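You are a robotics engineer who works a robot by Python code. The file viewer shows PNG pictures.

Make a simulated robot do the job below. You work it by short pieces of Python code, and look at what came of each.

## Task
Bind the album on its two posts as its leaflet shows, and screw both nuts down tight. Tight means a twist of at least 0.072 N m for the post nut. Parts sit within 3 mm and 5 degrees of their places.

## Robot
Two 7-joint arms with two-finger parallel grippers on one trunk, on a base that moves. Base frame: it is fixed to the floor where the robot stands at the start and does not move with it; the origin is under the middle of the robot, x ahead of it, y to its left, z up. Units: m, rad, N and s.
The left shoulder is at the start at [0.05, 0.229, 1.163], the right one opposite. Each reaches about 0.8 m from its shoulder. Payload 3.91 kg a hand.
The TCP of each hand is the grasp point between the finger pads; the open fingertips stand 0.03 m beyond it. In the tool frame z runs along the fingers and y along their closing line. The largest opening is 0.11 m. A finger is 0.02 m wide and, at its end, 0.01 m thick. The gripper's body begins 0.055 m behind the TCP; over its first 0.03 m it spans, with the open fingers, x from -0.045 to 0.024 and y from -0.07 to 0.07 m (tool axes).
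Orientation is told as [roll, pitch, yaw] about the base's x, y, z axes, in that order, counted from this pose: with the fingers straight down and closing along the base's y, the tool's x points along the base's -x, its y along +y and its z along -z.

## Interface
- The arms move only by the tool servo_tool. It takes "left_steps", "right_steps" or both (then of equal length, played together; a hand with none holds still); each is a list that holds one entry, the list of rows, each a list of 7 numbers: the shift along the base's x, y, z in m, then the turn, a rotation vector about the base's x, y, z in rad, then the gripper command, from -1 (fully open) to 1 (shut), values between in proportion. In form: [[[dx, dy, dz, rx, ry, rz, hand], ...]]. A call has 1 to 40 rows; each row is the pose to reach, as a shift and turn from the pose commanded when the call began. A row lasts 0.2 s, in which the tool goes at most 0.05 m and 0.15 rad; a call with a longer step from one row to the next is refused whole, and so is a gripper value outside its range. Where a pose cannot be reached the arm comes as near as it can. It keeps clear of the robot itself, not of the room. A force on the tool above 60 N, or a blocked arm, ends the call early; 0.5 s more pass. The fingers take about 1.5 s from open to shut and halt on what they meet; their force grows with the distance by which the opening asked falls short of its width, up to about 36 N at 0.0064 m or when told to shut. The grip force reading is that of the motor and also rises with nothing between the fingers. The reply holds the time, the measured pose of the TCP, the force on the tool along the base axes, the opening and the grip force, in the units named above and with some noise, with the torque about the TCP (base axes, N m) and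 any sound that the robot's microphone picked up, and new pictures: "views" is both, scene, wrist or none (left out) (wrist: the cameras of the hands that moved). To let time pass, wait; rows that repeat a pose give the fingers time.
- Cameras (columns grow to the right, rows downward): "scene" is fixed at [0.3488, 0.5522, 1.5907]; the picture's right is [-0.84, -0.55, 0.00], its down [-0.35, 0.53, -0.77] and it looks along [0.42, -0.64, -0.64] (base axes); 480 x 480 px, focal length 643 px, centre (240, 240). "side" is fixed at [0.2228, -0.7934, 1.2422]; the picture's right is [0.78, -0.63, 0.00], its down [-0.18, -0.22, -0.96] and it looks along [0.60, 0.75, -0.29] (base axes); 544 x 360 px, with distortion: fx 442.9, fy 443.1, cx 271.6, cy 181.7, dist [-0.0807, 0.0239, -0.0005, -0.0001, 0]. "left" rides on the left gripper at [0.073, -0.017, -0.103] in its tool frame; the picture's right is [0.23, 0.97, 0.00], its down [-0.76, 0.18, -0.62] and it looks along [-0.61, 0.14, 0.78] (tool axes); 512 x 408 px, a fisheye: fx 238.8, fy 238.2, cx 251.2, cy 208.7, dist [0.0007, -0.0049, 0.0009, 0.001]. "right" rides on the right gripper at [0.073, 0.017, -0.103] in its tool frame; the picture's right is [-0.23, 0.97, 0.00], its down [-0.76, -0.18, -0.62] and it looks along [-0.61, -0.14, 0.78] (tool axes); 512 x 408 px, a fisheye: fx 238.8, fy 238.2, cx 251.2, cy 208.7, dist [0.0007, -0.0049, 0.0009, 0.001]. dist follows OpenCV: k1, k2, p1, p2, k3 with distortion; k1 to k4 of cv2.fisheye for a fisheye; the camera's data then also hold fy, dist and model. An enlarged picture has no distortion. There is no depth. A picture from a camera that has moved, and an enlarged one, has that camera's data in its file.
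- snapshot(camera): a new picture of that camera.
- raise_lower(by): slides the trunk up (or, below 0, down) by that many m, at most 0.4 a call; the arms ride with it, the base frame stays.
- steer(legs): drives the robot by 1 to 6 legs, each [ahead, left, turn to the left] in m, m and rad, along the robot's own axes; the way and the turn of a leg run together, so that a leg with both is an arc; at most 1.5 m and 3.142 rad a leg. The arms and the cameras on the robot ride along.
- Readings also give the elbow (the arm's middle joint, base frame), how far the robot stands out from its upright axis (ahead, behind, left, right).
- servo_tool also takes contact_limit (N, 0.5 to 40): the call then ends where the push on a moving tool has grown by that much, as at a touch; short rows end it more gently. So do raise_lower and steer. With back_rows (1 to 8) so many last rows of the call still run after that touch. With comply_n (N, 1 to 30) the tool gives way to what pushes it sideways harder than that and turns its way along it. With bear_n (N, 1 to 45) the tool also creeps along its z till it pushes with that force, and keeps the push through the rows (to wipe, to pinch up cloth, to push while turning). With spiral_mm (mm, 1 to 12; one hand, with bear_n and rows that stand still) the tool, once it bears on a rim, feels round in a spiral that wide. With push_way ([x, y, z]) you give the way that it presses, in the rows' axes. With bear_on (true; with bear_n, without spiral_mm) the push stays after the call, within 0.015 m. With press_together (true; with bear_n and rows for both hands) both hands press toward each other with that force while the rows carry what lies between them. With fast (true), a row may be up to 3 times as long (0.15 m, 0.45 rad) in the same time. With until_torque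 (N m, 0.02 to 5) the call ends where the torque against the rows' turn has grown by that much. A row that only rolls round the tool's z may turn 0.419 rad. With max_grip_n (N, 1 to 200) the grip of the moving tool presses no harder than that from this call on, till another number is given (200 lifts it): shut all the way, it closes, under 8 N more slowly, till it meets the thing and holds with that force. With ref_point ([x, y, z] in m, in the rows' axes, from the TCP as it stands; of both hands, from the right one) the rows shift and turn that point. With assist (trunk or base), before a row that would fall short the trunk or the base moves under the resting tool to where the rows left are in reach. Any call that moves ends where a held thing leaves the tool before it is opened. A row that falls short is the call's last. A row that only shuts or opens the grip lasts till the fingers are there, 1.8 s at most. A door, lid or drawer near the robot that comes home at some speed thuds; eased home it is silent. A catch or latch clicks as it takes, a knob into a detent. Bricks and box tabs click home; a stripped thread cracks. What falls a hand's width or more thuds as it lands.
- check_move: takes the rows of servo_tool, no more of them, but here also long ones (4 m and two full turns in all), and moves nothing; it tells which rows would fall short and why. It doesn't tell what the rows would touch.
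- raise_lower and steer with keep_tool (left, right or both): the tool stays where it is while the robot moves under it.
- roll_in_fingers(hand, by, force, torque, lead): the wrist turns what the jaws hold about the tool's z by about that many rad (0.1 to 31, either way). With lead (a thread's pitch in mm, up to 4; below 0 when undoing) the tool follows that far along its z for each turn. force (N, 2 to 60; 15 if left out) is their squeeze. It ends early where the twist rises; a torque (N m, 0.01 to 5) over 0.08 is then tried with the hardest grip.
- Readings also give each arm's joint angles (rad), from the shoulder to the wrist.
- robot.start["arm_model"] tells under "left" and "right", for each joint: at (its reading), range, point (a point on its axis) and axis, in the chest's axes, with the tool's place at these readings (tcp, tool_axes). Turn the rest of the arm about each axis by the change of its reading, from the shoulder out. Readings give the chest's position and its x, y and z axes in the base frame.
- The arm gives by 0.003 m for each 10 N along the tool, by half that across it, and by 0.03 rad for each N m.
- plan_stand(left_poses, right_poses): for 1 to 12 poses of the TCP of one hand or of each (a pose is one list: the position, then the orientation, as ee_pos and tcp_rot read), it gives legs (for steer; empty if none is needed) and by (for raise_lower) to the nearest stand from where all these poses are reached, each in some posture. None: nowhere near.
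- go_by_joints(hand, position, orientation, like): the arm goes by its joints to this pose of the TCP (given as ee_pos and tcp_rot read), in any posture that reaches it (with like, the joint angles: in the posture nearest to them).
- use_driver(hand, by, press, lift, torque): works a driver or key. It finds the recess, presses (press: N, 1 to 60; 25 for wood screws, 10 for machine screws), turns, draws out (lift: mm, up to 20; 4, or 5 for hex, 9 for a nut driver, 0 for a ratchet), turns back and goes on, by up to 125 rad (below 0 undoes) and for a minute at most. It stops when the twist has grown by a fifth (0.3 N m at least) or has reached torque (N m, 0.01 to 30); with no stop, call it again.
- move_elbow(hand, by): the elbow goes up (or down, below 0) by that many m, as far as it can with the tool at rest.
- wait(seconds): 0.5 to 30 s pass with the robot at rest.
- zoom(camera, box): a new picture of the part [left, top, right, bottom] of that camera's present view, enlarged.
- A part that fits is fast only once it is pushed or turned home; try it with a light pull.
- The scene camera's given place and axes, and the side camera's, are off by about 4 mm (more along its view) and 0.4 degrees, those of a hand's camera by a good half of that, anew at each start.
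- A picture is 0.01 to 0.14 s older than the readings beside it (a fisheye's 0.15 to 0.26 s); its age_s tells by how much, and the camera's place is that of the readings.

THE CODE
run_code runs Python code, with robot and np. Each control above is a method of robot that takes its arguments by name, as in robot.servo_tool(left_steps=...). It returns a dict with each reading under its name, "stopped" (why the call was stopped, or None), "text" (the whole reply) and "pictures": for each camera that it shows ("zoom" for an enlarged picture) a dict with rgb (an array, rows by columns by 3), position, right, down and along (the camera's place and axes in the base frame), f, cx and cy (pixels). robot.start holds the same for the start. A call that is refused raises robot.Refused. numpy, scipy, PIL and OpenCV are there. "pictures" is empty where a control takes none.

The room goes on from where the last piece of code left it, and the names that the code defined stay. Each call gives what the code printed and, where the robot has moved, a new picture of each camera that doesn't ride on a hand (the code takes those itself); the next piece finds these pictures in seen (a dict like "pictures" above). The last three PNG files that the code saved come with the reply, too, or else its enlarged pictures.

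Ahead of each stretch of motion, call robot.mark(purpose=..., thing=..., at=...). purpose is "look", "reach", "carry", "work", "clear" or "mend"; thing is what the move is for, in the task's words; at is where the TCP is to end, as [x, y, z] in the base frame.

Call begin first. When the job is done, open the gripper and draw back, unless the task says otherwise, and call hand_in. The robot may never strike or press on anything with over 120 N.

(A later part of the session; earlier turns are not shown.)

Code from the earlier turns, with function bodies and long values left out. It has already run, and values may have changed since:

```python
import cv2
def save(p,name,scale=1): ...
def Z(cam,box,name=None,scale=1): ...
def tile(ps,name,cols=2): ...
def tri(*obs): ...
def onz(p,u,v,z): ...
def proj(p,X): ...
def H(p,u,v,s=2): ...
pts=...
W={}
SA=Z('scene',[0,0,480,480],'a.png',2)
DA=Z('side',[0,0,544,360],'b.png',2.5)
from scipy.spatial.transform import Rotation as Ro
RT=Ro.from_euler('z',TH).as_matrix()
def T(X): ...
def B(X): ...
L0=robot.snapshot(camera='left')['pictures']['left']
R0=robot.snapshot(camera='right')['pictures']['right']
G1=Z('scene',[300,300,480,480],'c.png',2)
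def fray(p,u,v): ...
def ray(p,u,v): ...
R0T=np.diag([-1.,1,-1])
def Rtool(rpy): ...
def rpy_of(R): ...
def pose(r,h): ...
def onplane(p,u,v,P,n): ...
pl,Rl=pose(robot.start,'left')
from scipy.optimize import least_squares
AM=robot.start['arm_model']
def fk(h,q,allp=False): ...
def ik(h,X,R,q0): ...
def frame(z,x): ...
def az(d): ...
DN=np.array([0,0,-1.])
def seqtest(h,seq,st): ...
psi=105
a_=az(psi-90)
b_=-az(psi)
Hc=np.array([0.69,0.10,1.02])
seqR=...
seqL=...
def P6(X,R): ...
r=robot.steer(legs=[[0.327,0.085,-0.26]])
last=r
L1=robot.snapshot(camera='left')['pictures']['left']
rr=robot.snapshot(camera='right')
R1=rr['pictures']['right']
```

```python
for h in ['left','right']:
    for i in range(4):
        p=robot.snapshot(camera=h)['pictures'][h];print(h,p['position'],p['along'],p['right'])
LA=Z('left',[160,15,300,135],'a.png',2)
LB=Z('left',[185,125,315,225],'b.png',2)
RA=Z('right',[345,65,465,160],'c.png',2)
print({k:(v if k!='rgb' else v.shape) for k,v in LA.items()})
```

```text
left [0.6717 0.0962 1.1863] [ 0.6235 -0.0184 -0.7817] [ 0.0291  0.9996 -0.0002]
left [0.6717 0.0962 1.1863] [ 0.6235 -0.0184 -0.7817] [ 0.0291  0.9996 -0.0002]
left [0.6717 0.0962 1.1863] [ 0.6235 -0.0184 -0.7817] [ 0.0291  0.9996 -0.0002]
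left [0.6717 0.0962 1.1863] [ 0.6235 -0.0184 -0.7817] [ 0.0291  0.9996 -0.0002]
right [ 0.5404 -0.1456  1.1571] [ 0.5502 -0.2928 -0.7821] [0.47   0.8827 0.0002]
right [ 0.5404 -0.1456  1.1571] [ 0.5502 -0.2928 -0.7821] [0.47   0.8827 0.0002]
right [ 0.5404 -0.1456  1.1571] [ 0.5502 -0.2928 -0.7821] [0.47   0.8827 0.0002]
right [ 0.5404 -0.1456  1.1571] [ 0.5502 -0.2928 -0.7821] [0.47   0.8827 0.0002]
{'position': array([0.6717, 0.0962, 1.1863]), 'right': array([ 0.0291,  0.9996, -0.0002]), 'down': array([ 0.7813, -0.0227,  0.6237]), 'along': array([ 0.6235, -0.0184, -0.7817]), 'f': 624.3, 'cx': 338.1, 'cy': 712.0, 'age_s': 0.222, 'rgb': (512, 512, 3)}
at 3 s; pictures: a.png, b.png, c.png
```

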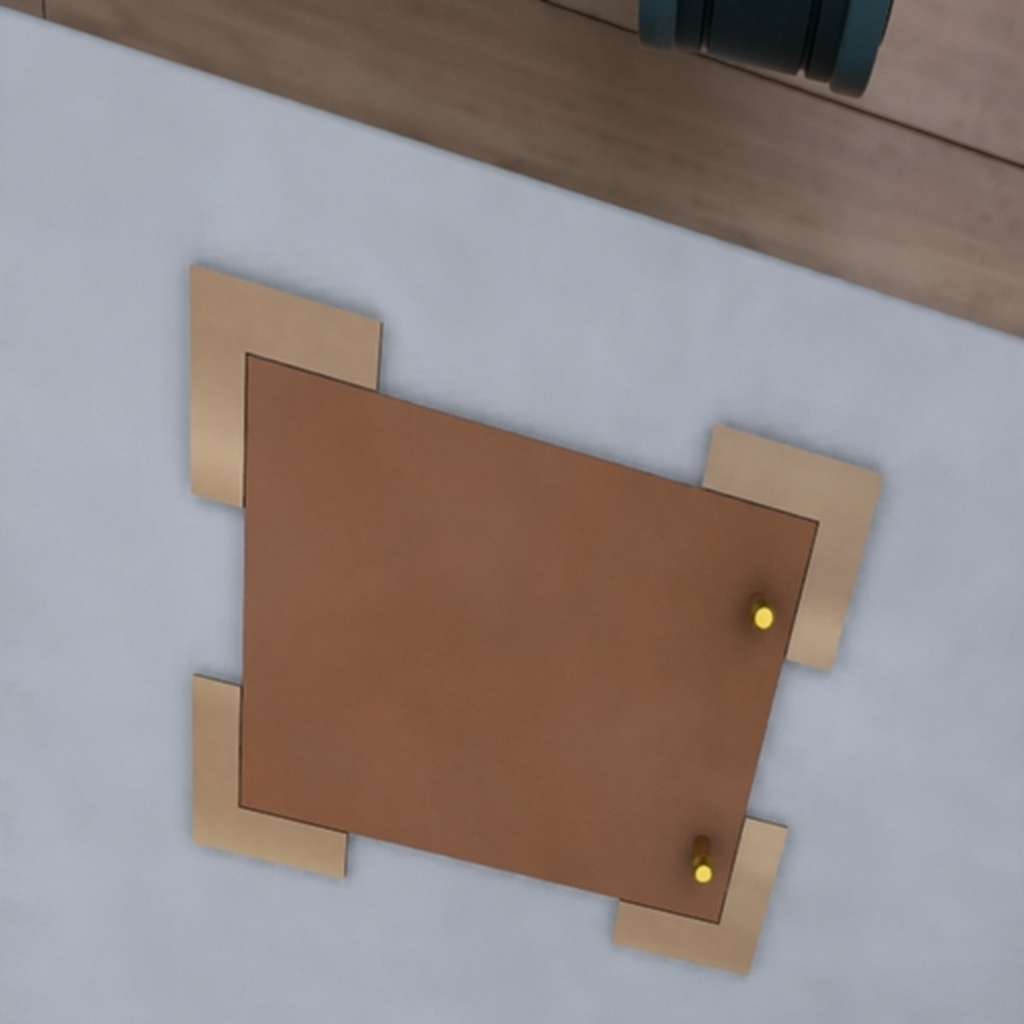

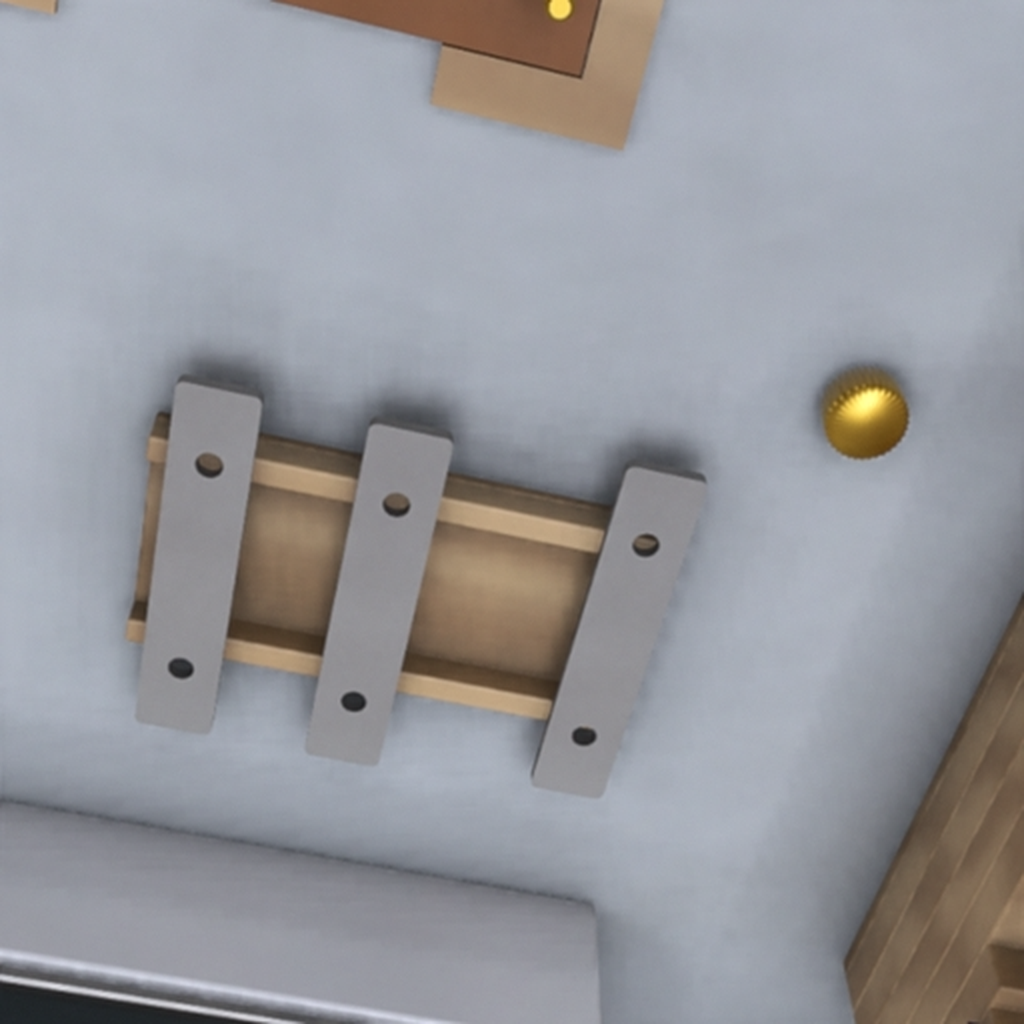

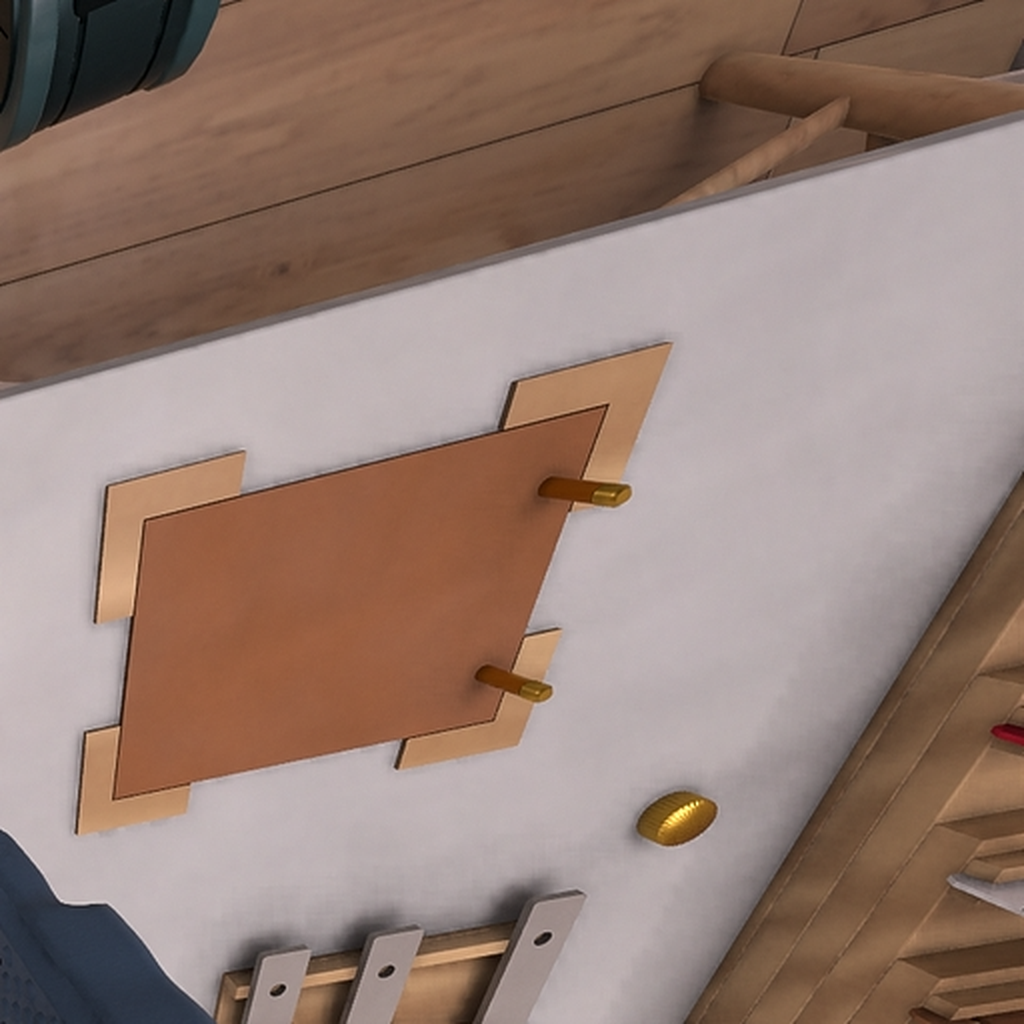

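```python
def CR(p):
    M=np.c_[p['right'],p['down'],p['along']];U,_,V=np.linalg.svd(M);return U@V
def camname(p):
    if 'cam' in p: return p['cam']
    if np.linalg.norm(p['position']-SA['position'])<1e-6: return 'scene'
    if np.linalg.norm(p['position']-DA['position'])<1e-6: return 'side'
for p in (LA,LB,L0,L1): p['cam']='left'
for p in (RA,R0,R1): p['cam']='right'
def Z(cam,box,name=None,scale=2):
    p=robot.zoom(camera=cam,box=[int(round(b)) for b in box])['pictures']['zoom'];p['cam']=cam
    if name: save(p,name,scale)
    return p
def snap(cam,name=None,scale=2):
    p=robot.snapshot(camera=cam)['pictures'][cam];p['cam']=cam
    if name: save(p,name,scale)
    return p
print(R0T.T@CR(R0),R0T.T@CR(L0))
OBS=[]
for k in ['postFar','postNear','cFL','cNL','cFR','cNR','jFL','jNL','jNR','gH1','gH2','rH1','rH2','yH1','yH2','cH1','rackNL','rackNR','s1F','s1N','s2F','s2N','s3F']:
    for o in pts[k]: OBS.append((k,)+o)
def add(p,**kw):
    for k,(u,v) in kw.items(): OBS.append((k,p,u/2,v/2))
add(LA,cNR=(247,354),cNL=(818,522),cFL=(719,922),cFR=(240,806),postNear=(764,617.5),postFar=(703.5,873.5),jNR=(191,264),jNL=(883,473),jFL=(749,976))
add(LB,s3N=(209,465),s3F=(181,668),s2N=(396.5,504.5),s2F=(353.5,702),s1N=(645.5,545),s1F=(584,736),cFL=(582,76),jFL=(624,150))
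add(RA,cNR=(145,520),cNL=(607,405),cFL=(494,720),cFR=(114,798),jNR=(107,486),jNL=(672,342),jFL=(518,745),s3N=(278,990),s2N=(387,971),s1N=(543,938),postNear=(625,493),postFar=(546,692))
CAMS=['scene','side','left','right']
DC={c:np.zeros(6) for c in CAMS}
def cpose(p,D=None):
    d=(D or DC)[camname(p)];R=CR(p)
    return p['position']+R@d[:3],R@Ro.from_rotvec(d[3:]).as_matrix()
def cor(p):
    o,R=cpose(p);q=dict(p);q.update(position=o,right=R[:,0],down=R[:,1],along=R[:,2]);return q
EXTRA=[]
def BA(verbose=True):
    global DC
    names=sorted({o[0] for o in OBS});ix={n:i for i,n in enumerate(names)}
    x0=np.r_[np.concatenate([DC[c] for c in CAMS]),np.concatenate([W[n] for n in names])]
    oi=np.array([ix[o[0]] for o in OBS]);ci=np.array([CAMS.index(camname(o[1])) for o in OBS])
    Rs=np.array([CR(o[1]) for o in OBS]);Ps=np.array([o[1]['position'] for o in OBS]);fs=np.array([o[1]['f'] for o in OBS])
    uv=np.array([[o[2]-o[1]['cx'],o[3]-o[1]['cy']] for o in OBS])
    def f(x):
        D=x[:24].reshape(4,6);X=x[24:].reshape(-1,3)
        c=np.einsum('nij,ni->nj',Rs,X[oi]-Ps)-D[ci,:3]
        dR=Ro.from_rotvec(D[:,3:]).as_matrix()
        c=np.einsum('nij,ni->nj',dR[ci],c)
        sg=np.sqrt(0.5**2+(fs*0.00012/c[:,2])**2)
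        res=list(((c[:,:2]/c[:,2:]*fs[:,None]-uv)/sg[:,None]).ravel())
        for i in range(4):
            s=1 if i<2 else .55
            res+=list(D[i,:3]/(np.array([.003,.003,.005])*s))+list(D[i,3:]/(.005*s))
        g=lambda n:X[ix[n]]
        for a,b in [('cFL','cNL'),('cFL','cFR'),('cNL','cNR'),('postFar','postNear'),('s1F','s1N'),('s1F','s3F'),('s1N','s3N'),('gH2','yH2')]: res.append((g(a)[2]-g(b)[2])/.0001)
        for a,b in [('postFar','postNear'),('s1F','s1N'),('s2F','s2N'),('s3F','s3N'),('gH1','gH2'),('rH1','rH2'),('yH1','yH2')]: res.append((np.linalg.norm(g(a)-g(b))-.06)/.0001)
        for e in EXTRA: res+=list(e(D,g))
        return np.array(res)
    s=least_squares(f,x0,x_scale=1e-3,loss='soft_l1')
    DC={c:s.x[6*i:6*i+6] for i,c in enumerate(CAMS)}
    for n in names: W[n]=s.x[24+3*ix[n]:27+3*ix[n]]
    if verbose:
        print('rms',np.sqrt(np.mean(s.fun**2)),'max',np.abs(s.fun).max(),np.abs(s.fun).argmax(),2*len(OBS))
        for c in CAMS: print(c,DC[c]*1000)
        for n in names: print(n,T(W[n]))
BA()
for k in ['gTL','gTR','cTL','cTR','rTL','rTR','yTL','yTR','bTL','bTR','nut1','nut2','leafTR','leafBR','ginTL','ginBL','gableTop','redArch','whiteArch2']:
    W[k],e=tri(*[(cor(p),u,v) for p,u,v in pts[k]]);print(k,T(W[k]),np.round(e,4))
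```

```text
[[-0.2279 -0.7614 -0.6069]
 [ 0.9737 -0.1766 -0.144 ]
 [ 0.0024 -0.6237  0.7816]] [[ 0.2297 -0.7611 -0.6066]
 [ 0.9733  0.1798  0.143 ]
 [ 0.0002 -0.6232  0.7821]]
rms 0.4309307886997635 max 2.285938601944129 150 150
scene [-6.8578 -0.3572  3.9767 -2.9677 -1.2082  0.4225]
side [ 0.7823  0.3896 -3.6271 -1.75   -1.9297  1.2538]
left [-0.415   0.395   0.4045 -0.6285 -1.0926 -0.655 ]
right [-0.0069 -1.3869 -5.336   0.7017  0.5135 -1.6567]
cFL [0.7346 0.305  0.8009]
cFR [0.7347 0.1651 0.8009]
cH1 [0.8328 0.0703 0.8846]
cNL [0.6349 0.3047 0.8009]
cNR [0.6349 0.165  0.8008]
gH1 [0.8915 0.07   0.8842]
gH2 [0.8952 0.0701 0.8243]
jFL [0.7476 0.318  0.8007]
jNL [0.6218 0.3176 0.8006]
jNR [0.6221 0.152  0.8004]
postFar [0.7147 0.295  0.8304]
postNear [0.6547 0.2949 0.8304]
rH1 [0.7676 0.0703 0.8842]
rH2 [0.7713 0.0701 0.8243]
rackNL [0.6356 0.0747 0.8031]
rackNR [ 0.6355 -0.0544  0.8031]
s1F [0.8939 0.3467 0.8162]
s1N [0.8339 0.3466 0.8161]
s2F [0.897  0.2854 0.8163]
s2N [0.837  0.2853 0.8162]
s3F [0.8967 0.2404 0.8161]
s3N [0.8367 0.2402 0.8161]
yH1 [0.7055 0.0702 0.8842]
yH2 [0.7092 0.07   0.8243]
gTL [0.8915 0.0795 0.9031] [0. 0.]
gTR [ 0.8914 -0.0587  0.9037] [0.0004 0.0004]
cTL [0.8344 0.0797 0.9042] [0. 0.]
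cTR [ 0.8343 -0.0584  0.9046] [0.0006 0.0006]
rTL [0.7679 0.0791 0.9033] [0.0004 0.0004]
rTR [ 0.7673 -0.059   0.904 ] [0.0006 0.0006]
yTL [0.7057 0.0792 0.9037] [0.0003 0.0003]
yTR [ 0.7057 -0.0587  0.9034] [0.0001 0.0001]
bTL [0.6437 0.0791 0.9033] [0.0001 0.0001]
bTR [ 0.6436 -0.0588  0.9035] [0.0001 0.0001]
nut1 [0.7934 0.3896 0.8099] [0.0003 0.0003]
nut2 [ 1.0411 -0.1169  0.8111] [0. 0.]
leafTR [ 1.1202 -0.051   1.1236] [0.0009 0.0009]
leafBR [ 0.9714 -0.0504  0.8643] [0.0002 0.0002]
ginTL [ 1.1197 -0.1948  1.1234] [0.0001 0.0001]
ginBL [ 0.9688 -0.1966  0.8649] [0.0032 0.0032]
gableTop [ 0.9252 -0.1793  0.9197] [0.0001 0.0001]
redArch [0.7645 0.4455 0.9418] [0.0011 0.0011]
whiteArch2 [0.8116 0.4458 0.9586] [0.0004 0.0004]
at 3 s; pictures: none, as the robot has not moved
```

```python
from scipy.interpolate import PchipInterpolator
def mount(h):
    s=1 if h=='left' else -1;a=np.radians(13.2);t=np.radians(38.57)
    rad=np.array([np.cos(a),-s*np.sin(a),0]);right=np.array([s*np.sin(a),np.cos(a),0])
    along=-rad*np.sin(t)+np.array([0,0,1])*np.cos(t)
    return rad*.075+np.array([0,0,-.1028]),np.c_[right,np.cross(along,right),along]
def tcp_of(p):
    m,Rm=mount(p['cam']);R=CR(p)@Rm.T
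    return T(p['position']-R@m),RT.T@R          # table axes
def meas(h): return tcp_of(snap(h))
CMD={h:meas(h) for h in ('left','right')};GW={'left':.11,'right':.11}
print(CMD)
def gcmd(w): return float(np.clip(1-2*w/.11,-1,1))
def dense(h,wps):
    X0,R0_=CMD[h];P=[X0];V=[np.zeros(3)];G=[GW[h]];Rs=[R0_]
    for w in wps:
        P.append(np.array(w[0],float));R=w[1] if w[1] is not None else Rs[-1];Rs.append(R)
        V.append(Ro.from_matrix(R@R0_.T).as_rotvec());G.append(w[2] if len(w)>2 else G[-1])
    P=np.array(P);V=np.array(V)
    s=np.r_[0,np.cumsum(np.maximum(np.maximum(np.linalg.norm(np.diff(P,axis=0),axis=1)/.05,np.linalg.norm(np.diff(V,axis=0),axis=1)/.15),1e-3))]
    return PchipInterpolator(s,np.c_[P-X0,V,G])(np.linspace(0,s[-1],400))
def cost(D,step,turn):
    d=np.diff(D,axis=0)
    return np.r_[0,np.cumsum(np.maximum.reduce([np.linalg.norm(d[:,:3],axis=1)/step,np.linalg.norm(d[:,3:6],axis=1)/turn,np.abs(d[:,6])/.05,np.full(len(d),1e-6)]))]
def rows(plan,step=.042,turn=.14):
    Ds={h:dense(h,w) for h,w in plan.items()};Cs={h:cost(D,step,turn) for h,D in Ds.items()}
    tot=max(c[-1] for c in Cs.values())
    if tot<=1: w=[1]
    elif tot<=2: w=[1,1]
    else: w=[.5]+[1]*int(np.ceil(tot-1))+[.5]
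    fr=np.cumsum(w)/sum(w);out={}
    for h,D in Ds.items():
        Q=np.array([np.interp(fr*Cs[h][-1],Cs[h],D[:,k]) for k in range(7)]).T
        out[h+'_steps']=[[[float(v) for v in np.r_[B(q[:3]),B(q[3:6]),gcmd(q[6])]] for q in Q]]
    return out
def brief(r,hs):
    print('t',r['time'],'stopped:',r['stopped'])
    known=('time','left_','right_','trunk','robot x','stands','chest')
    for l in r['text'].split('\n'):
        if not l.startswith(known): print('  >',l)
    for h in hs:
        X,R=meas(h)
        print(' ',h,'at',X,'off(mm)',np.round((X-CMD[h][0])*1e3,2),'rot off',Ro.from_matrix(R@CMD[h][1].T).as_rotvec(),'F',np.round(T(r[h+'_ft_force']),1),'M',np.round(T(r[h+'_wrist_torque']),2),'w',r[h+'_grip_width'],'gf',r[h+'_grip_force'],'q',r[h+'_joint angles'],'elbow',np.round(T(r[h+'_elbow']),2))
    print('  trunk',r['trunk travel left (down, up)'])
def go(left=None,right=None,step=.042,turn=.14,hold=0,**kw):
    global last
    plan={h:w for h,w in (('left',left),('right',right)) if w}
    rw=rows(plan,step,turn)
    for k in rw: rw[k][0]+= [rw[k][0][-1]]*hold
    r=robot.servo_tool(**rw,**kw);last=r
    for h,w in plan.items():
        R=CMD[h][1]
        for x in w:
            if x[1] is not None: R=x[1]
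            if len(x)>2: GW[h]=x[2]
        CMD[h]=(np.array(w[-1][0],float),R)
    brief(r,plan)
    if r['stopped']:
        for h in plan: CMD[h]=meas(h)
    return r
def grip(h,w,**kw):
    global last
    r=robot.servo_tool(**{h+'_steps':[[[0,0,0,0,0,0,gcmd(w)]]]},**kw);GW[h]=w;last=r;brief(r,[h]);return r
def chk(left=None,right=None):
    a={}
    for h,w in (('left',left),('right',right)):
        if w: a[h+'_steps']=[[[float(v) for v in np.r_[B(np.array(x[0])-CMD[h][0]),B(Ro.from_matrix(x[1]@CMD[h][1].T).as_rotvec()),gcmd(x[2])]] for x in w]]
    print(robot.check_move(**a)['text'])
def mark(p,thing,X): robot.mark(purpose=p,thing=thing,at=[float(v) for v in B(X)])
UP=-DN
lean=np.radians(3.5);bup=np.array([-np.sin(lean),0,np.cos(lean)])
Rpick=frame(-bup,[0,1,0]);Xr=np.array([.7657,-.015,.904])+.002*bup
psi=105;a_=az(psi-90);b_=-az(psi);Hc=np.array([0.69,0.12,1.02])
XhoR=Hc-.025*a_+.052*b_;RhoR=frame(az(psi),a_)
XhoL=Hc+.04*a_+[0,0,.024];RhoL=frame(DN,-a_)
RP=frame(DN,[0,-1,0])
l0=(CMD['left'][0],CMD['left'][1],.11)
chk(right=[(Xr+.05*bup,Rpick,.03),(Xr,Rpick,.03),(Xr+.115*bup,Rpick,.006),(XhoR,RhoR,.006),(XhoR,RhoR,.006),(XhoR,RhoR,.006),(XhoR+.05*b_,RhoR,.03),(Xr+.08*bup,Rpick,.03)],
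    left=[l0,l0,l0,l0,(XhoL+.04*UP,RhoL,.11),(XhoL,RhoL,.11),(XhoL,RhoL,.1),([.685,.275,.84],RP,.1)])
```

```text
{'left': (array([0.6969, 0.284 , 1.0835]), array([[-1.    , -0.0023,  0.0004],
       [-0.0023,  1.    , -0.0001],
       [-0.0004, -0.0001, -1.    ]])), 'right': (array([ 0.6327, -0.0177,  1.0543]), array([[-1.    , -0.0029, -0.0003],
       [-0.0029,  1.    ,  0.0002],
       [ 0.0003,  0.0002, -1.    ]]))}
every row is in reach
at 3 s; pictures: scene, side
```

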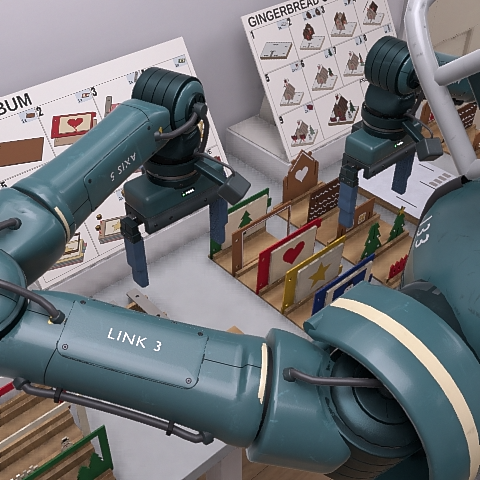

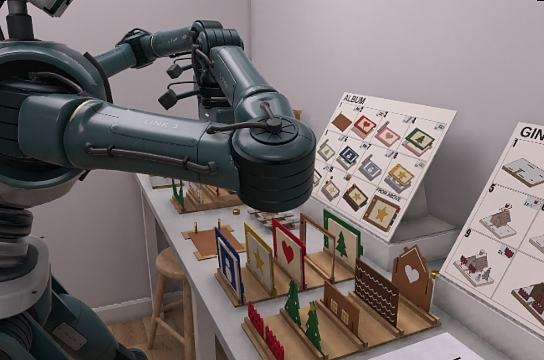

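```python
RB=Z('right',[205,80,355,230])
mark('reach','red heart page',Xr)
go(right=[(Xr+.045*bup,Rpick,.03)])
R2=snap('right','a.png')
save(RB,'b.png',2)
```

```text
t 5.6 stopped: None
  > right joints allow a turn about the tool's z of: [3.491, -2.618]
  right at [ 0.7636 -0.015   0.951 ] off(mm) [ 0.73 -0.02  0.1 ] rot off [ 0.0032  0.0006 -0.0019] F [ 0.1  0.3 -0.3] M [0.01 0.01 0.03] w 0.0303 gf 0.0 q [1.396, 0.682, -1.424, 1.848, -1.745, 1.614, -0.415] elbow [ 0.61 -0.28  1.12]
  trunk [-0.383, 0.12]
at 6 s; pictures: scene, side, a.png, b.png
```

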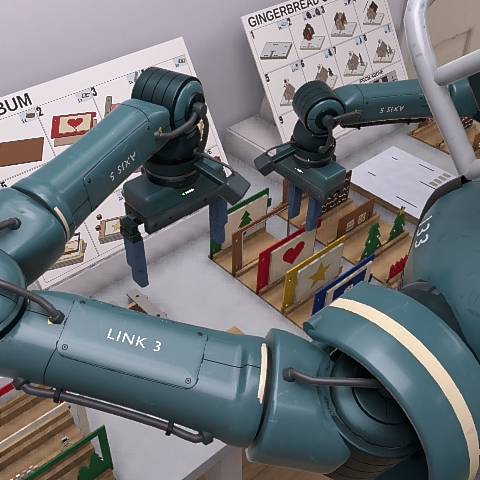

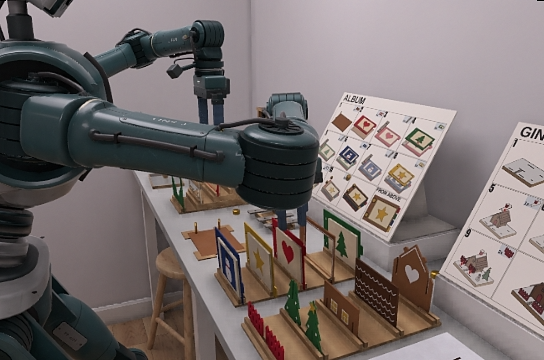

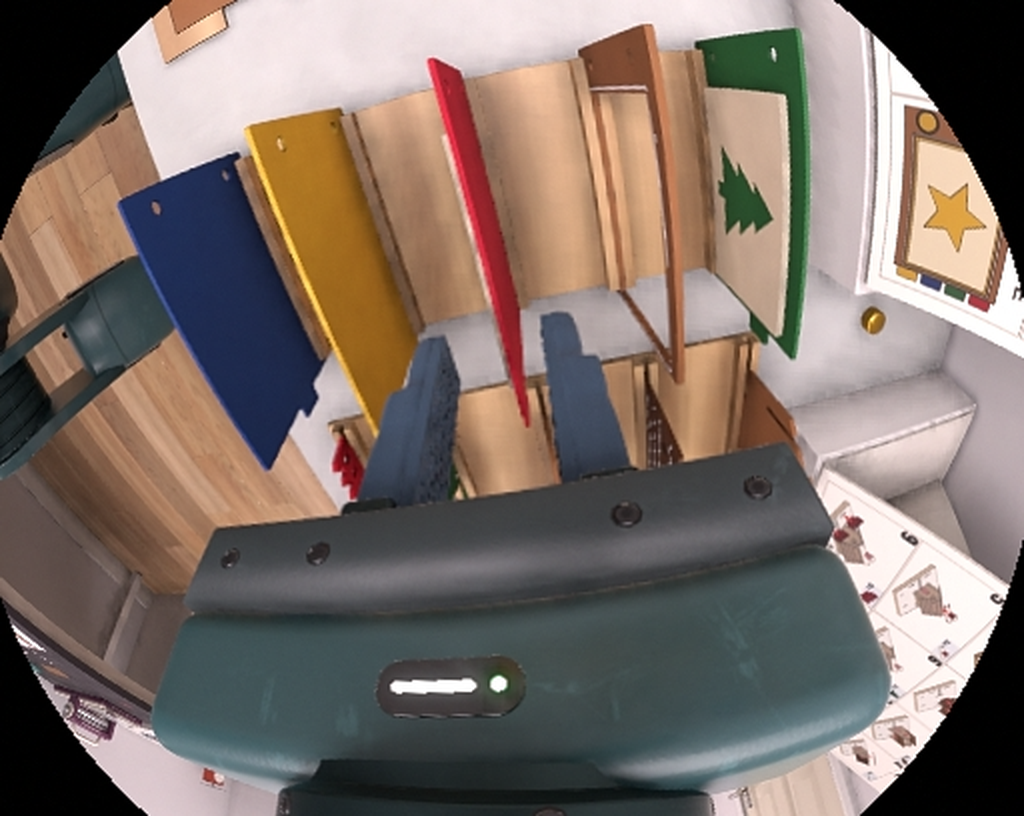

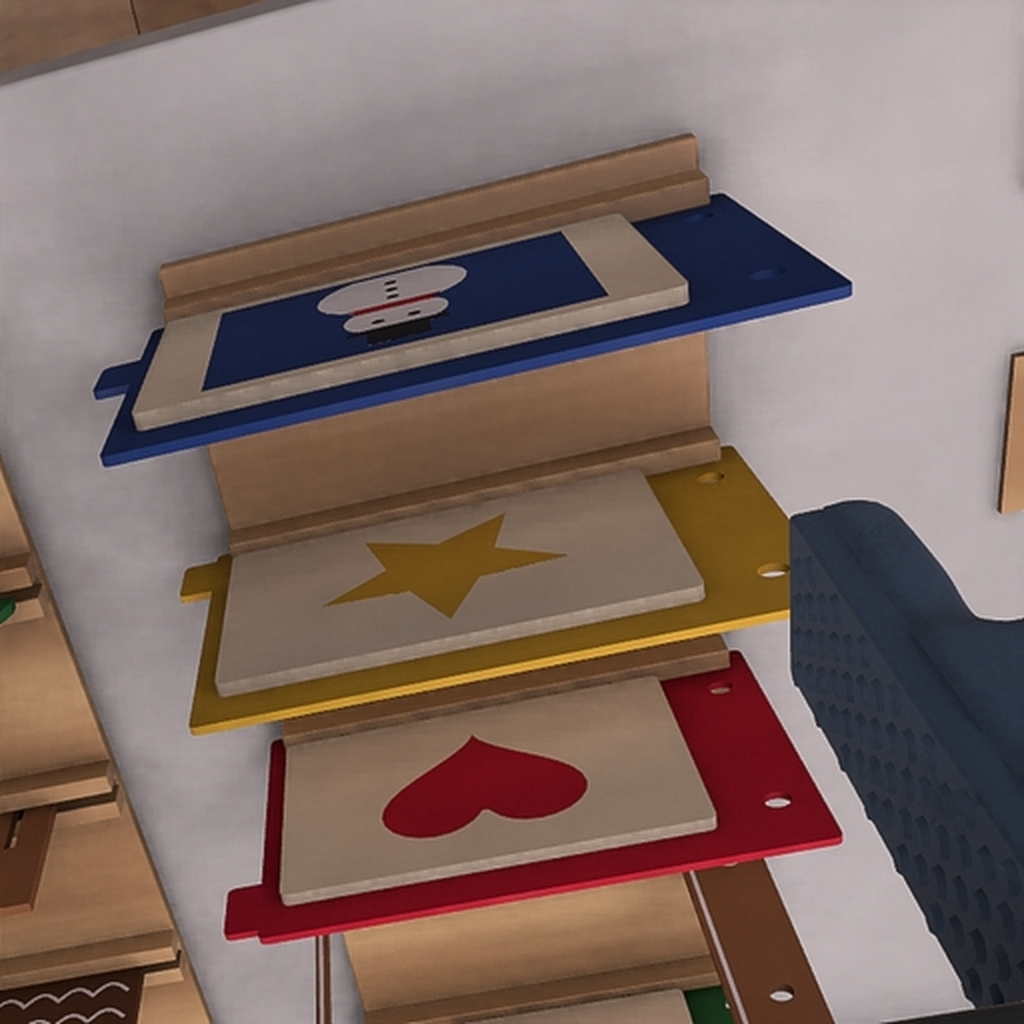

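```python
add(RB,rH1=(777,800),rH2=(721,688),yH1=(772,569),yH2=(710,477),cH1=(781,993),rackNL=(694,135),rackNR=(160,267))
RC=Z('right',[280,5,415,110],'a.png')
RD=Z('right',[190,20,320,220],'b.png')
RE=Z('right',[70,0,170,80],'c.png')
RN=Z('right',[385,110,505,240])
```

```text
at 6 s; pictures: a.png, b.png, c.png
```

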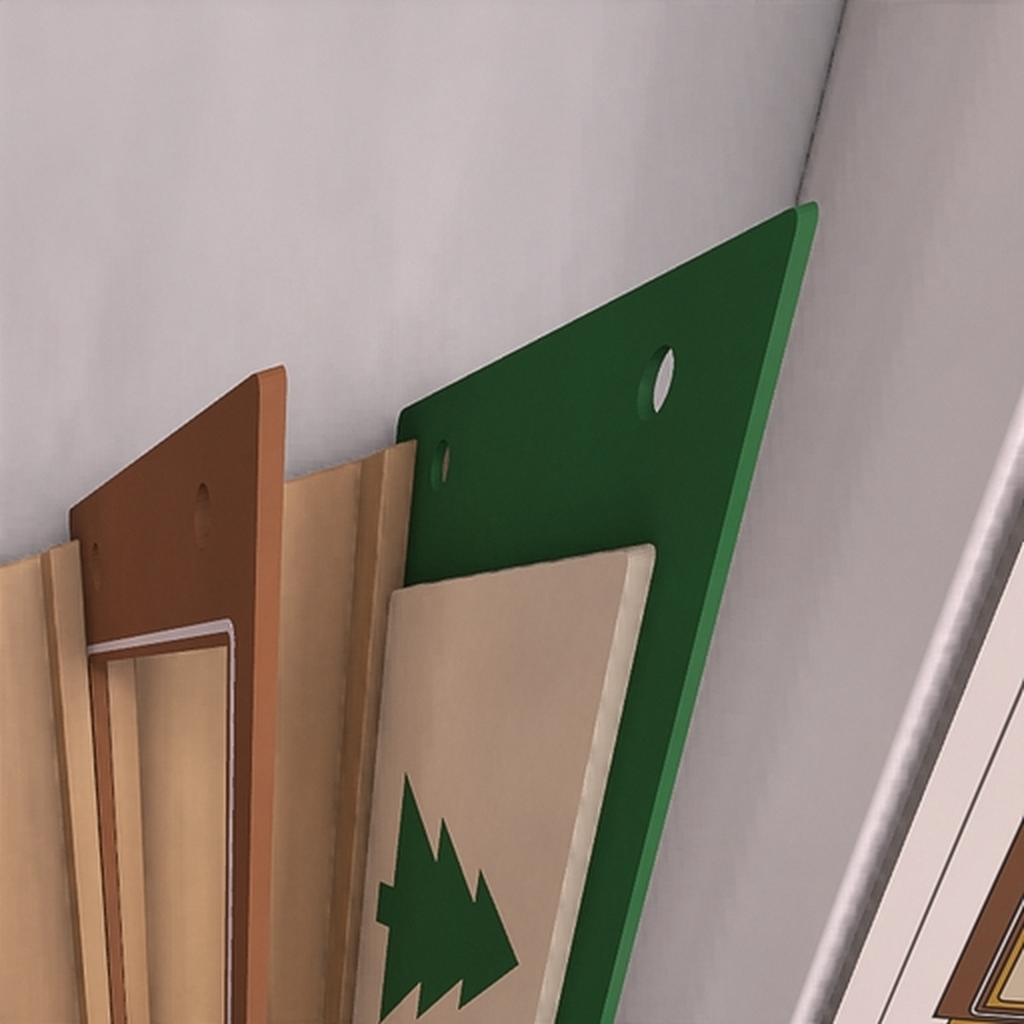

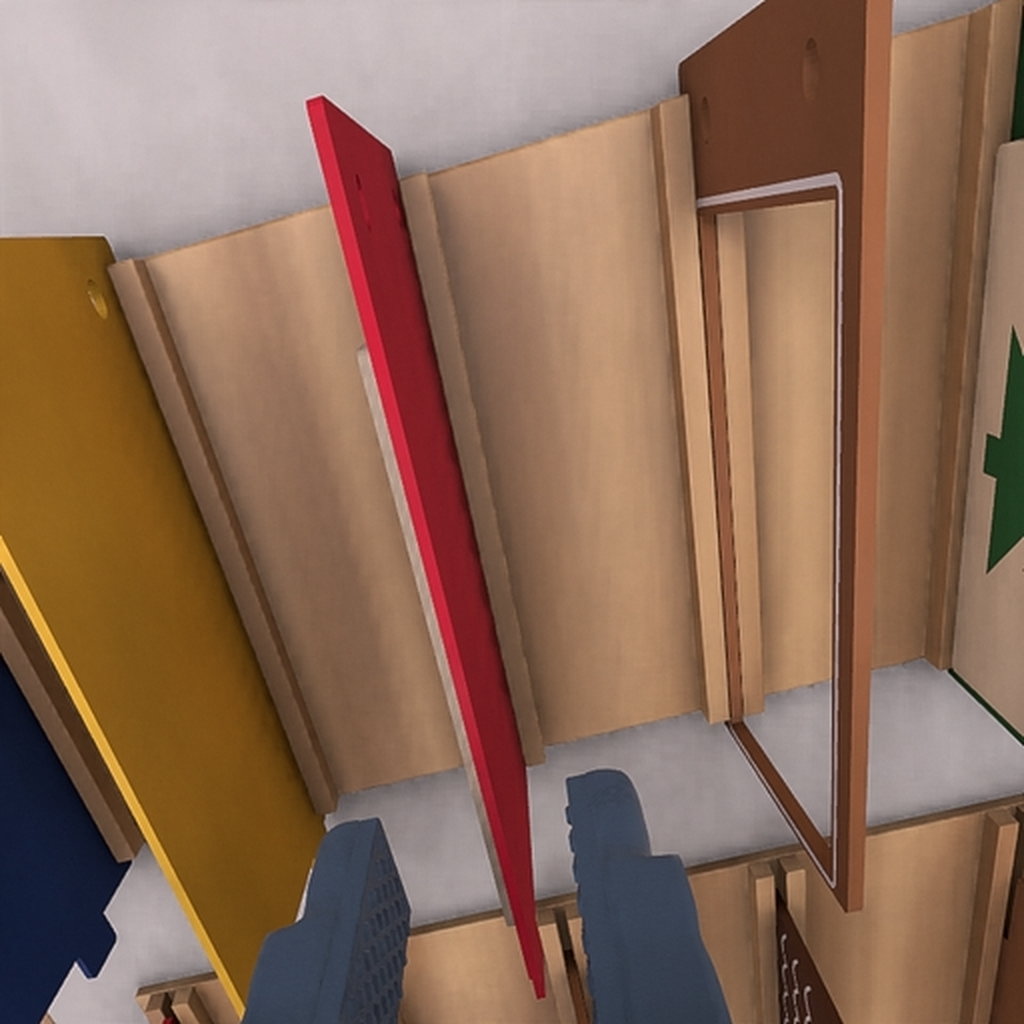

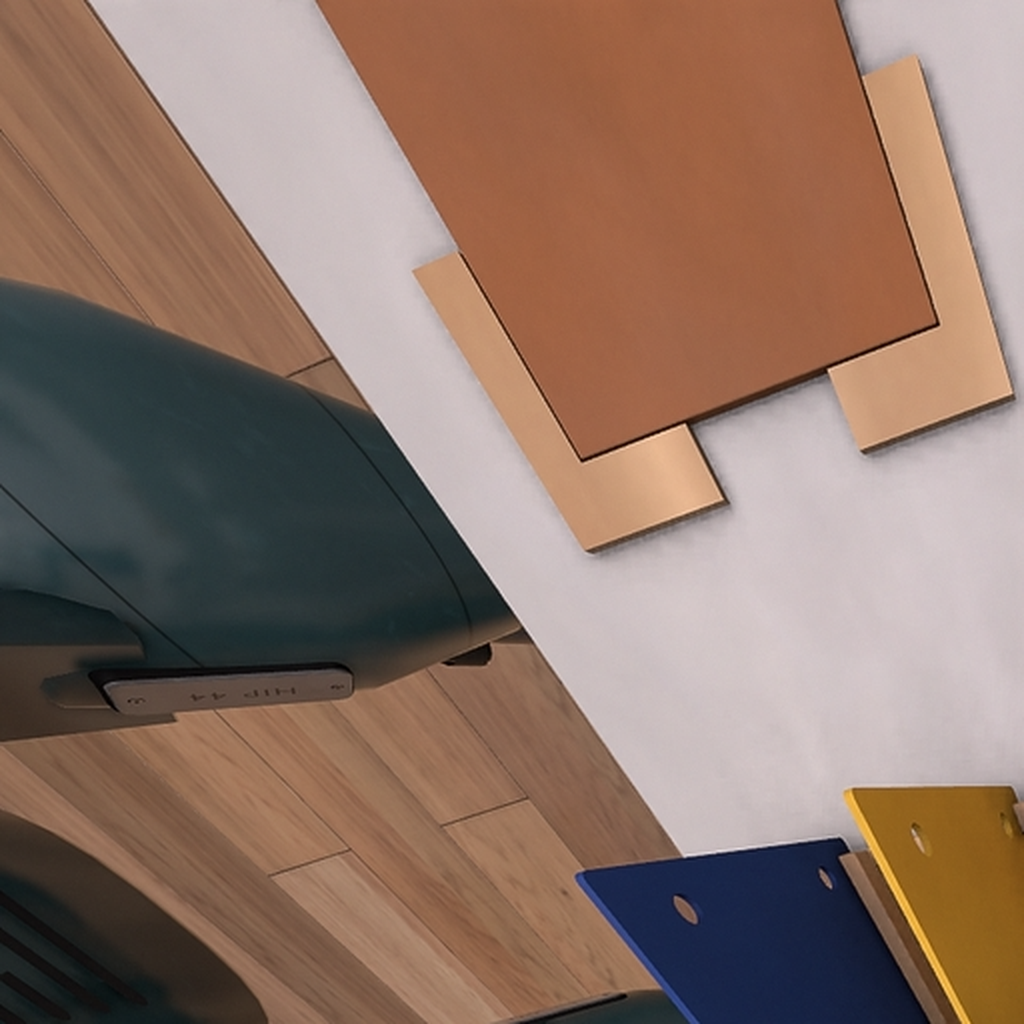

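```python
add(RC,gH1=(656,384),gH2=(440,466),cH1=(203,515))
add(RE,cNR=(582,459),cFR=(937,323),jNR=(589,550))
BA()
def refit():
    for k in ['gTL','gTR','cTL','cTR','rTL','rTR','yTL','yTR','bTL','bTR','nut1','nut2','leafTR','leafBR','ginTL','ginBL','gableTop','redArch','whiteArch2']:
        W[k],e=tri(*[(cor(p),u,v) for p,u,v in pts[k]]);print(k,T(W[k]),np.round(e,4))
refit()
ztop=W['rH1'][2]+.02
def PZ(p,u,v,z): return T(onz(cor(p),u/2,v/2,z))
for nm,u,v,z in [('red front',367,347,ztop),('red back',383,345,ztop),('block',358,355,ztop-.011),('cover f',861,200,ztop),('cover b',886,200,ztop),('redR f',528,975,ztop)]:
    print(nm,PZ(RD,u,v,z))
Xm,Rm=meas('right')
for nm,u,v in [('tipL',379,818),('tipR',567,780)]:
    X=T(onplane(cor(RD),u/2,v/2,B(Xm+Rm[:,2]*.03),B(Rm[:,2])));print(nm,Rm.T@(X-Xm))
X=T(onplane(cor(RD),411/2,922/2,B(Xm+Rm[:,2]*.03),B(Rm[:,2])));print(Rm.T@(X-Xm))
nn=B(np.array([np.cos(lean),0,np.sin(lean)]))
for u,v in [(668,345),(645,422),(655,546),(795,208)]: print(T(onplane(cor(RC),u/2,v/2,W['gH1'],nn)))
save(RN,'a.png',2)
```

```text
rms 0.8994819844052016 max 6.244023956953735 175 176
scene [-7.7271 -0.1012  3.1416 -2.2665 -0.5963  2.2641]
side [ 1.4233  2.4329 -3.5618  1.2453 -2.626   2.0096]
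left [ 0.1398  0.838  -0.3029 -1.8313 -1.0787  0.2465]
right [-0.7919 -1.2091 -5.0805 -0.2465  5.0949 -1.394 ]
cFL [0.7348 0.3058 0.802 ]
cFR [0.7348 0.166  0.802 ]
cH1 [0.8325 0.0702 0.8855]
cNL [0.635  0.3055 0.802 ]
cNR [0.635  0.1659 0.802 ]
gH1 [0.8914 0.0695 0.8849]
gH2 [0.8952 0.07   0.825 ]
jFL [0.7476 0.3187 0.8022]
jNL [0.6219 0.3184 0.8017]
jNR [0.6222 0.1528 0.8012]
postFar [0.7148 0.2957 0.8315]
postNear [0.6548 0.2956 0.8315]
rH1 [0.7677 0.0705 0.8849]
rH2 [0.7714 0.0708 0.8251]
rackNL [0.6357 0.0751 0.8036]
rackNR [ 0.6356 -0.0538  0.8034]
s1F [0.8939 0.3472 0.8177]
s1N [0.8339 0.3472 0.8177]
s2F [0.8969 0.2859 0.8178]
s2N [0.8369 0.286  0.8176]
s3F [0.8966 0.2409 0.8177]
s3N [0.8366 0.241  0.8177]
yH1 [0.7056 0.0703 0.8848]
yH2 [0.7092 0.0705 0.825 ]
gTL [0.8915 0.0797 0.904 ] [0.0001 0.0001]
gTR [ 0.8913 -0.0588  0.9043] [0.0003 0.0003]
cTL [0.8344 0.0799 0.9049] [0. 0.]
cTR [ 0.8343 -0.0584  0.9052] [0.0006 0.0006]
rTL [0.7679 0.0794 0.904 ] [0.0004 0.0004]
rTR [ 0.7673 -0.0589  0.9044] [0.0006 0.0006]
yTL [0.7058 0.0795 0.9043] [0.0003 0.0003]
yTR [ 0.7057 -0.0586  0.9037] [0.0002 0.0002]
bTL [0.6438 0.0796 0.9038] [0. 0.]
bTR [ 0.6436 -0.0587  0.9038] [0.0001 0.0001]
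nut1 [0.7934 0.3902 0.8115] [0.0003 0.0003]
nut2 [ 1.0407 -0.1168  0.812 ] [0.0003 0.0003]
leafTR [ 1.12   -0.0515  1.1243] [0.0006 0.0006]
leafBR [ 0.9711 -0.0504  0.8651] [0.0003 0.0003]
ginTL [ 1.1194 -0.1954  1.1238] [0.0004 0.0004]
ginBL [ 0.9684 -0.1967  0.8655] [0.0034 0.0034]
gableTop [ 0.9249 -0.1795  0.9201] [0.0003 0.0003]
redArch [0.7645 0.4461 0.9434] [0.0012 0.0012]
whiteArch2 [0.8116 0.4463 0.9602] [0.0003 0.0003]
red front [0.7653 0.0549 0.9049]
red back [0.7675 0.0546 0.9049]
block [0.763  0.0538 0.8939]
cover f [0.832  0.0553 0.9049]
cover b [0.8352 0.0545 0.9049]
redR f [ 0.7647 -0.0568  0.9049]
tipL [ 0.0086 -0.017   0.03  ]
tipR [0.0083 0.0145 0.03  ]
[-0.0128 -0.0176  0.03  ]
[0.8914 0.0727 0.8859]
[0.8915 0.0661 0.8841]
[0.891  0.053  0.8917]
[0.8903 0.0793 0.9037]
at 6 s; pictures: a.png
```

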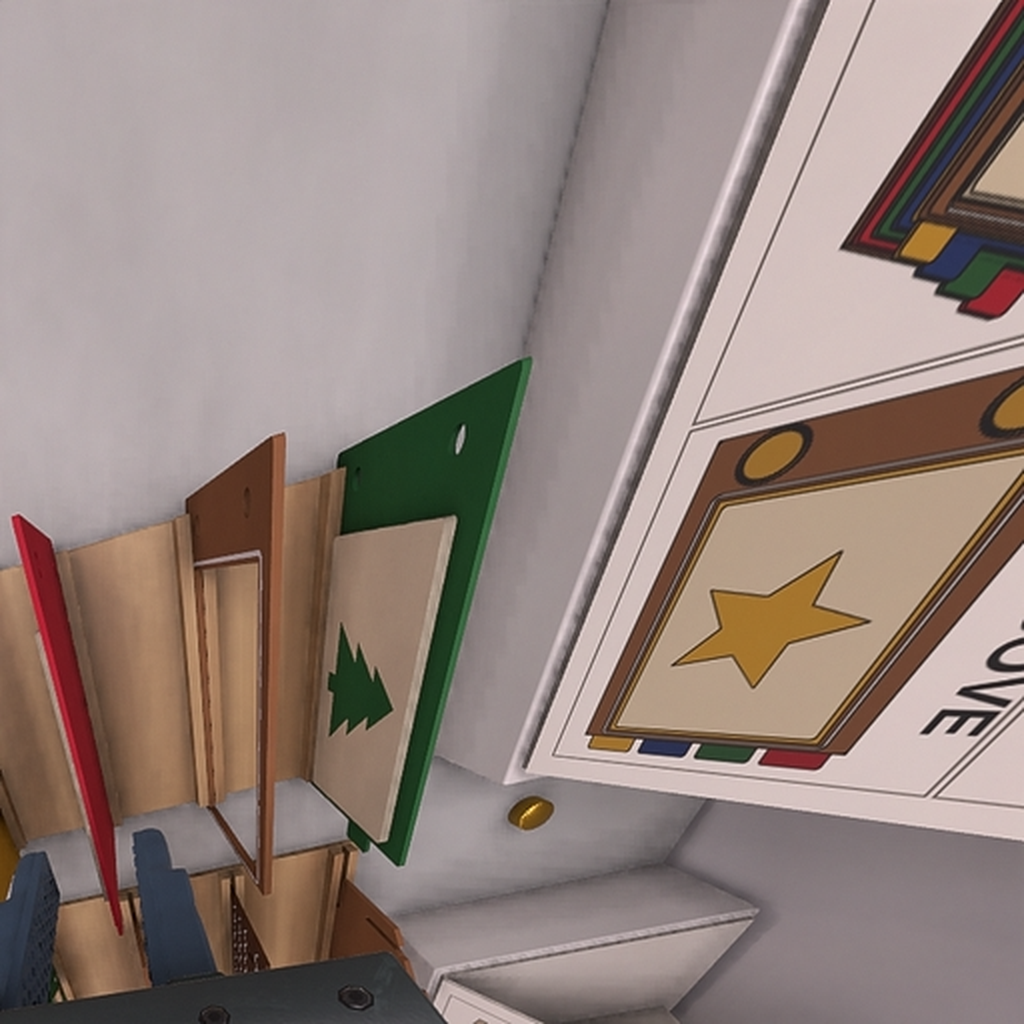

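```python
Xr=np.array([.7653,-.015,.904])+.002*bup
go(right=[(Xr,Rpick,.03)],step=.02)
grip('right',0,max_grip_n=25)
snap('right','a.png')
def pagepath(h,wps,corners):
    D=dense(h,wps);X0,R0_=CMD[h]
    for d in D[::36]:
        R=Ro.from_rotvec(d[3:6]).as_matrix()@R0_;C=X0+d[:3]+np.array(corners)@R.T
        print(X0+d[:3],'lowest',C[C[:,2].argmin()],'max v',C[:,1].max().round(3))
corn=[[x,0,z] for x in (.095,-.053) for z in (.002,.102)]
wps=[(Xr+.04*bup,Rpick),(Xr+.115*bup,Rpick),(XhoR,RhoR)]
pagepath('right',wps,corn)
```

```text
t 6.8 stopped: None
  > right joints allow a turn about the tool's z of: [3.491, -2.618]
  right at [ 0.7653 -0.0148  0.9036] off(mm) [ 0.1   0.22 -2.38] rot off [ 0.0033  0.001  -0.0009] F [-0.2 -0.5  0. ] M [ 0.02 -0.04  0.01] w 0.0303 gf 0.1 q [1.319, 0.674, -1.471, 1.817, -1.829, 1.532, -0.431] elbow [ 0.61 -0.28  1.1 ]
  trunk [-0.383, 0.12]
t 8.5 stopped: None
  > right joints allow a turn about the tool's z of: [3.491, -2.618]
  right at [ 0.7646 -0.014   0.9054] off(mm) [-0.53  0.98 -0.56] rot off [0.0028 0.0086 0.0045] F [-2.3  0.3  0.6] M [0.13 0.26 0.01] w 0.0048 gf 22.2 q [1.321, 0.67, -1.47, 1.812, -1.819, 1.539, -0.436] elbow [ 0.61 -0.28  1.1 ]
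  trunk [-0.383, 0.12]
[ 0.7652 -0.015   0.906 ] lowest [0.7714 0.08   0.8042] max v 0.08
[ 0.761  -0.015   0.9834] lowest [0.7672 0.08   0.8816] max v 0.08
[ 0.7562 -0.0149  1.0208] lowest [ 0.7621 -0.0677  0.9189] max v 0.08
[ 0.7505 -0.0132  1.0208] lowest [ 0.7524 -0.0639  0.9176] max v 0.084
[ 0.7442 -0.0097  1.0208] lowest [ 0.7375 -0.0554  0.9155] max v 0.092
[ 0.7372 -0.0044  1.0207] lowest [ 0.7179 -0.0416  0.9137] max v 0.104
[0.7296 0.0026 1.0207] lowest [ 0.6944 -0.022   0.9141] max v 0.118
[0.7213 0.0113 1.0206] lowest [0.6683 0.0039 0.9189] max v 0.135
[0.7123 0.0217 1.0205] lowest [0.6422 0.0358 0.9305] max v 0.152
[0.7024 0.0336 1.0204] lowest [0.6195 0.0723 0.9508] max v 0.168
[0.6918 0.0471 1.0202] lowest [0.6046 0.1103 0.9801] max v 0.18
[0.6803 0.062  1.02  ] lowest [0.6014 0.1455 1.0168] max v 0.186
at 9 s; pictures: scene, side, a.png
```

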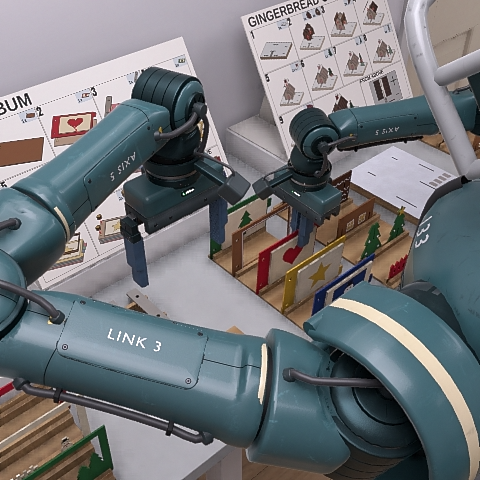

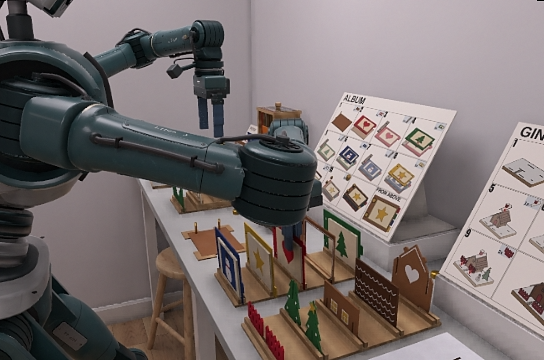

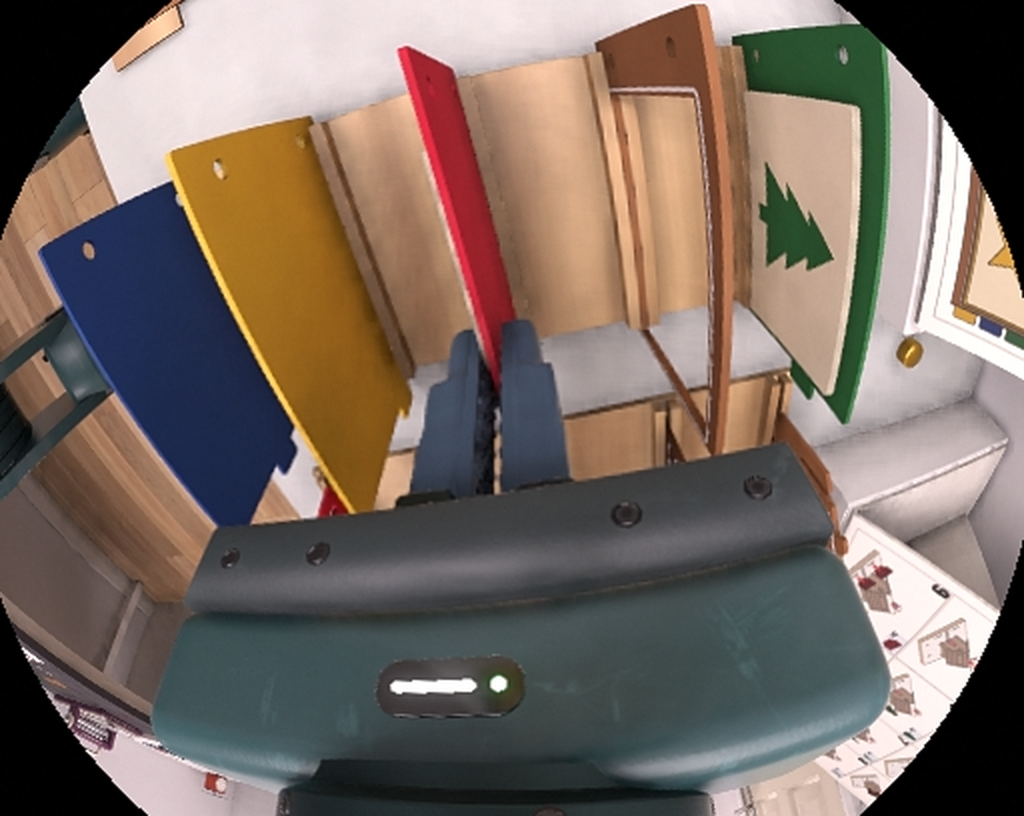

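```python
def slerp(Ra,Rb,s): return Ro.from_rotvec(Ro.from_matrix(Rb@Ra.T).as_rotvec()*s).as_matrix()@Ra
mark('carry','red heart page',XhoR)
top=Xr+.128*bup
wps=[(Xr+.04*bup,Rpick),(top,Rpick),((top+XhoR)/2+.006*UP,slerp(Rpick,RhoR,.5)),(XhoR,RhoR)]
go(right=wps,step=.03)
import time
time.sleep(1)
L2=snap('left','a.png');R3=snap('right','b.png');print(tcp_of(L2)[0],tcp_of(R3)[0])
```

```text
t 13.0 stopped: None
  > right joints allow a turn about the tool's z of: [3.84, -3.491]
  right at [0.6797 0.0639 1.0183] off(mm) [ 0.43  0.59 -1.67] rot off [ 0.0011  0.0043 -0.0045] F [ 0.1  0.5 -0.3] M [ 0.01 -0.04  0.03] w 0.0048 gf 22.0 q [0.791, 0.899, -1.045, 1.873, -0.478, 0.984, 0.019] elbow [ 0.51 -0.33  1.03]
  trunk [-0.383, 0.12]
[0.6973 0.2842 1.0836] [0.6797 0.0639 1.0183]
at 13 s; pictures: scene, side, a.png, b.png
```

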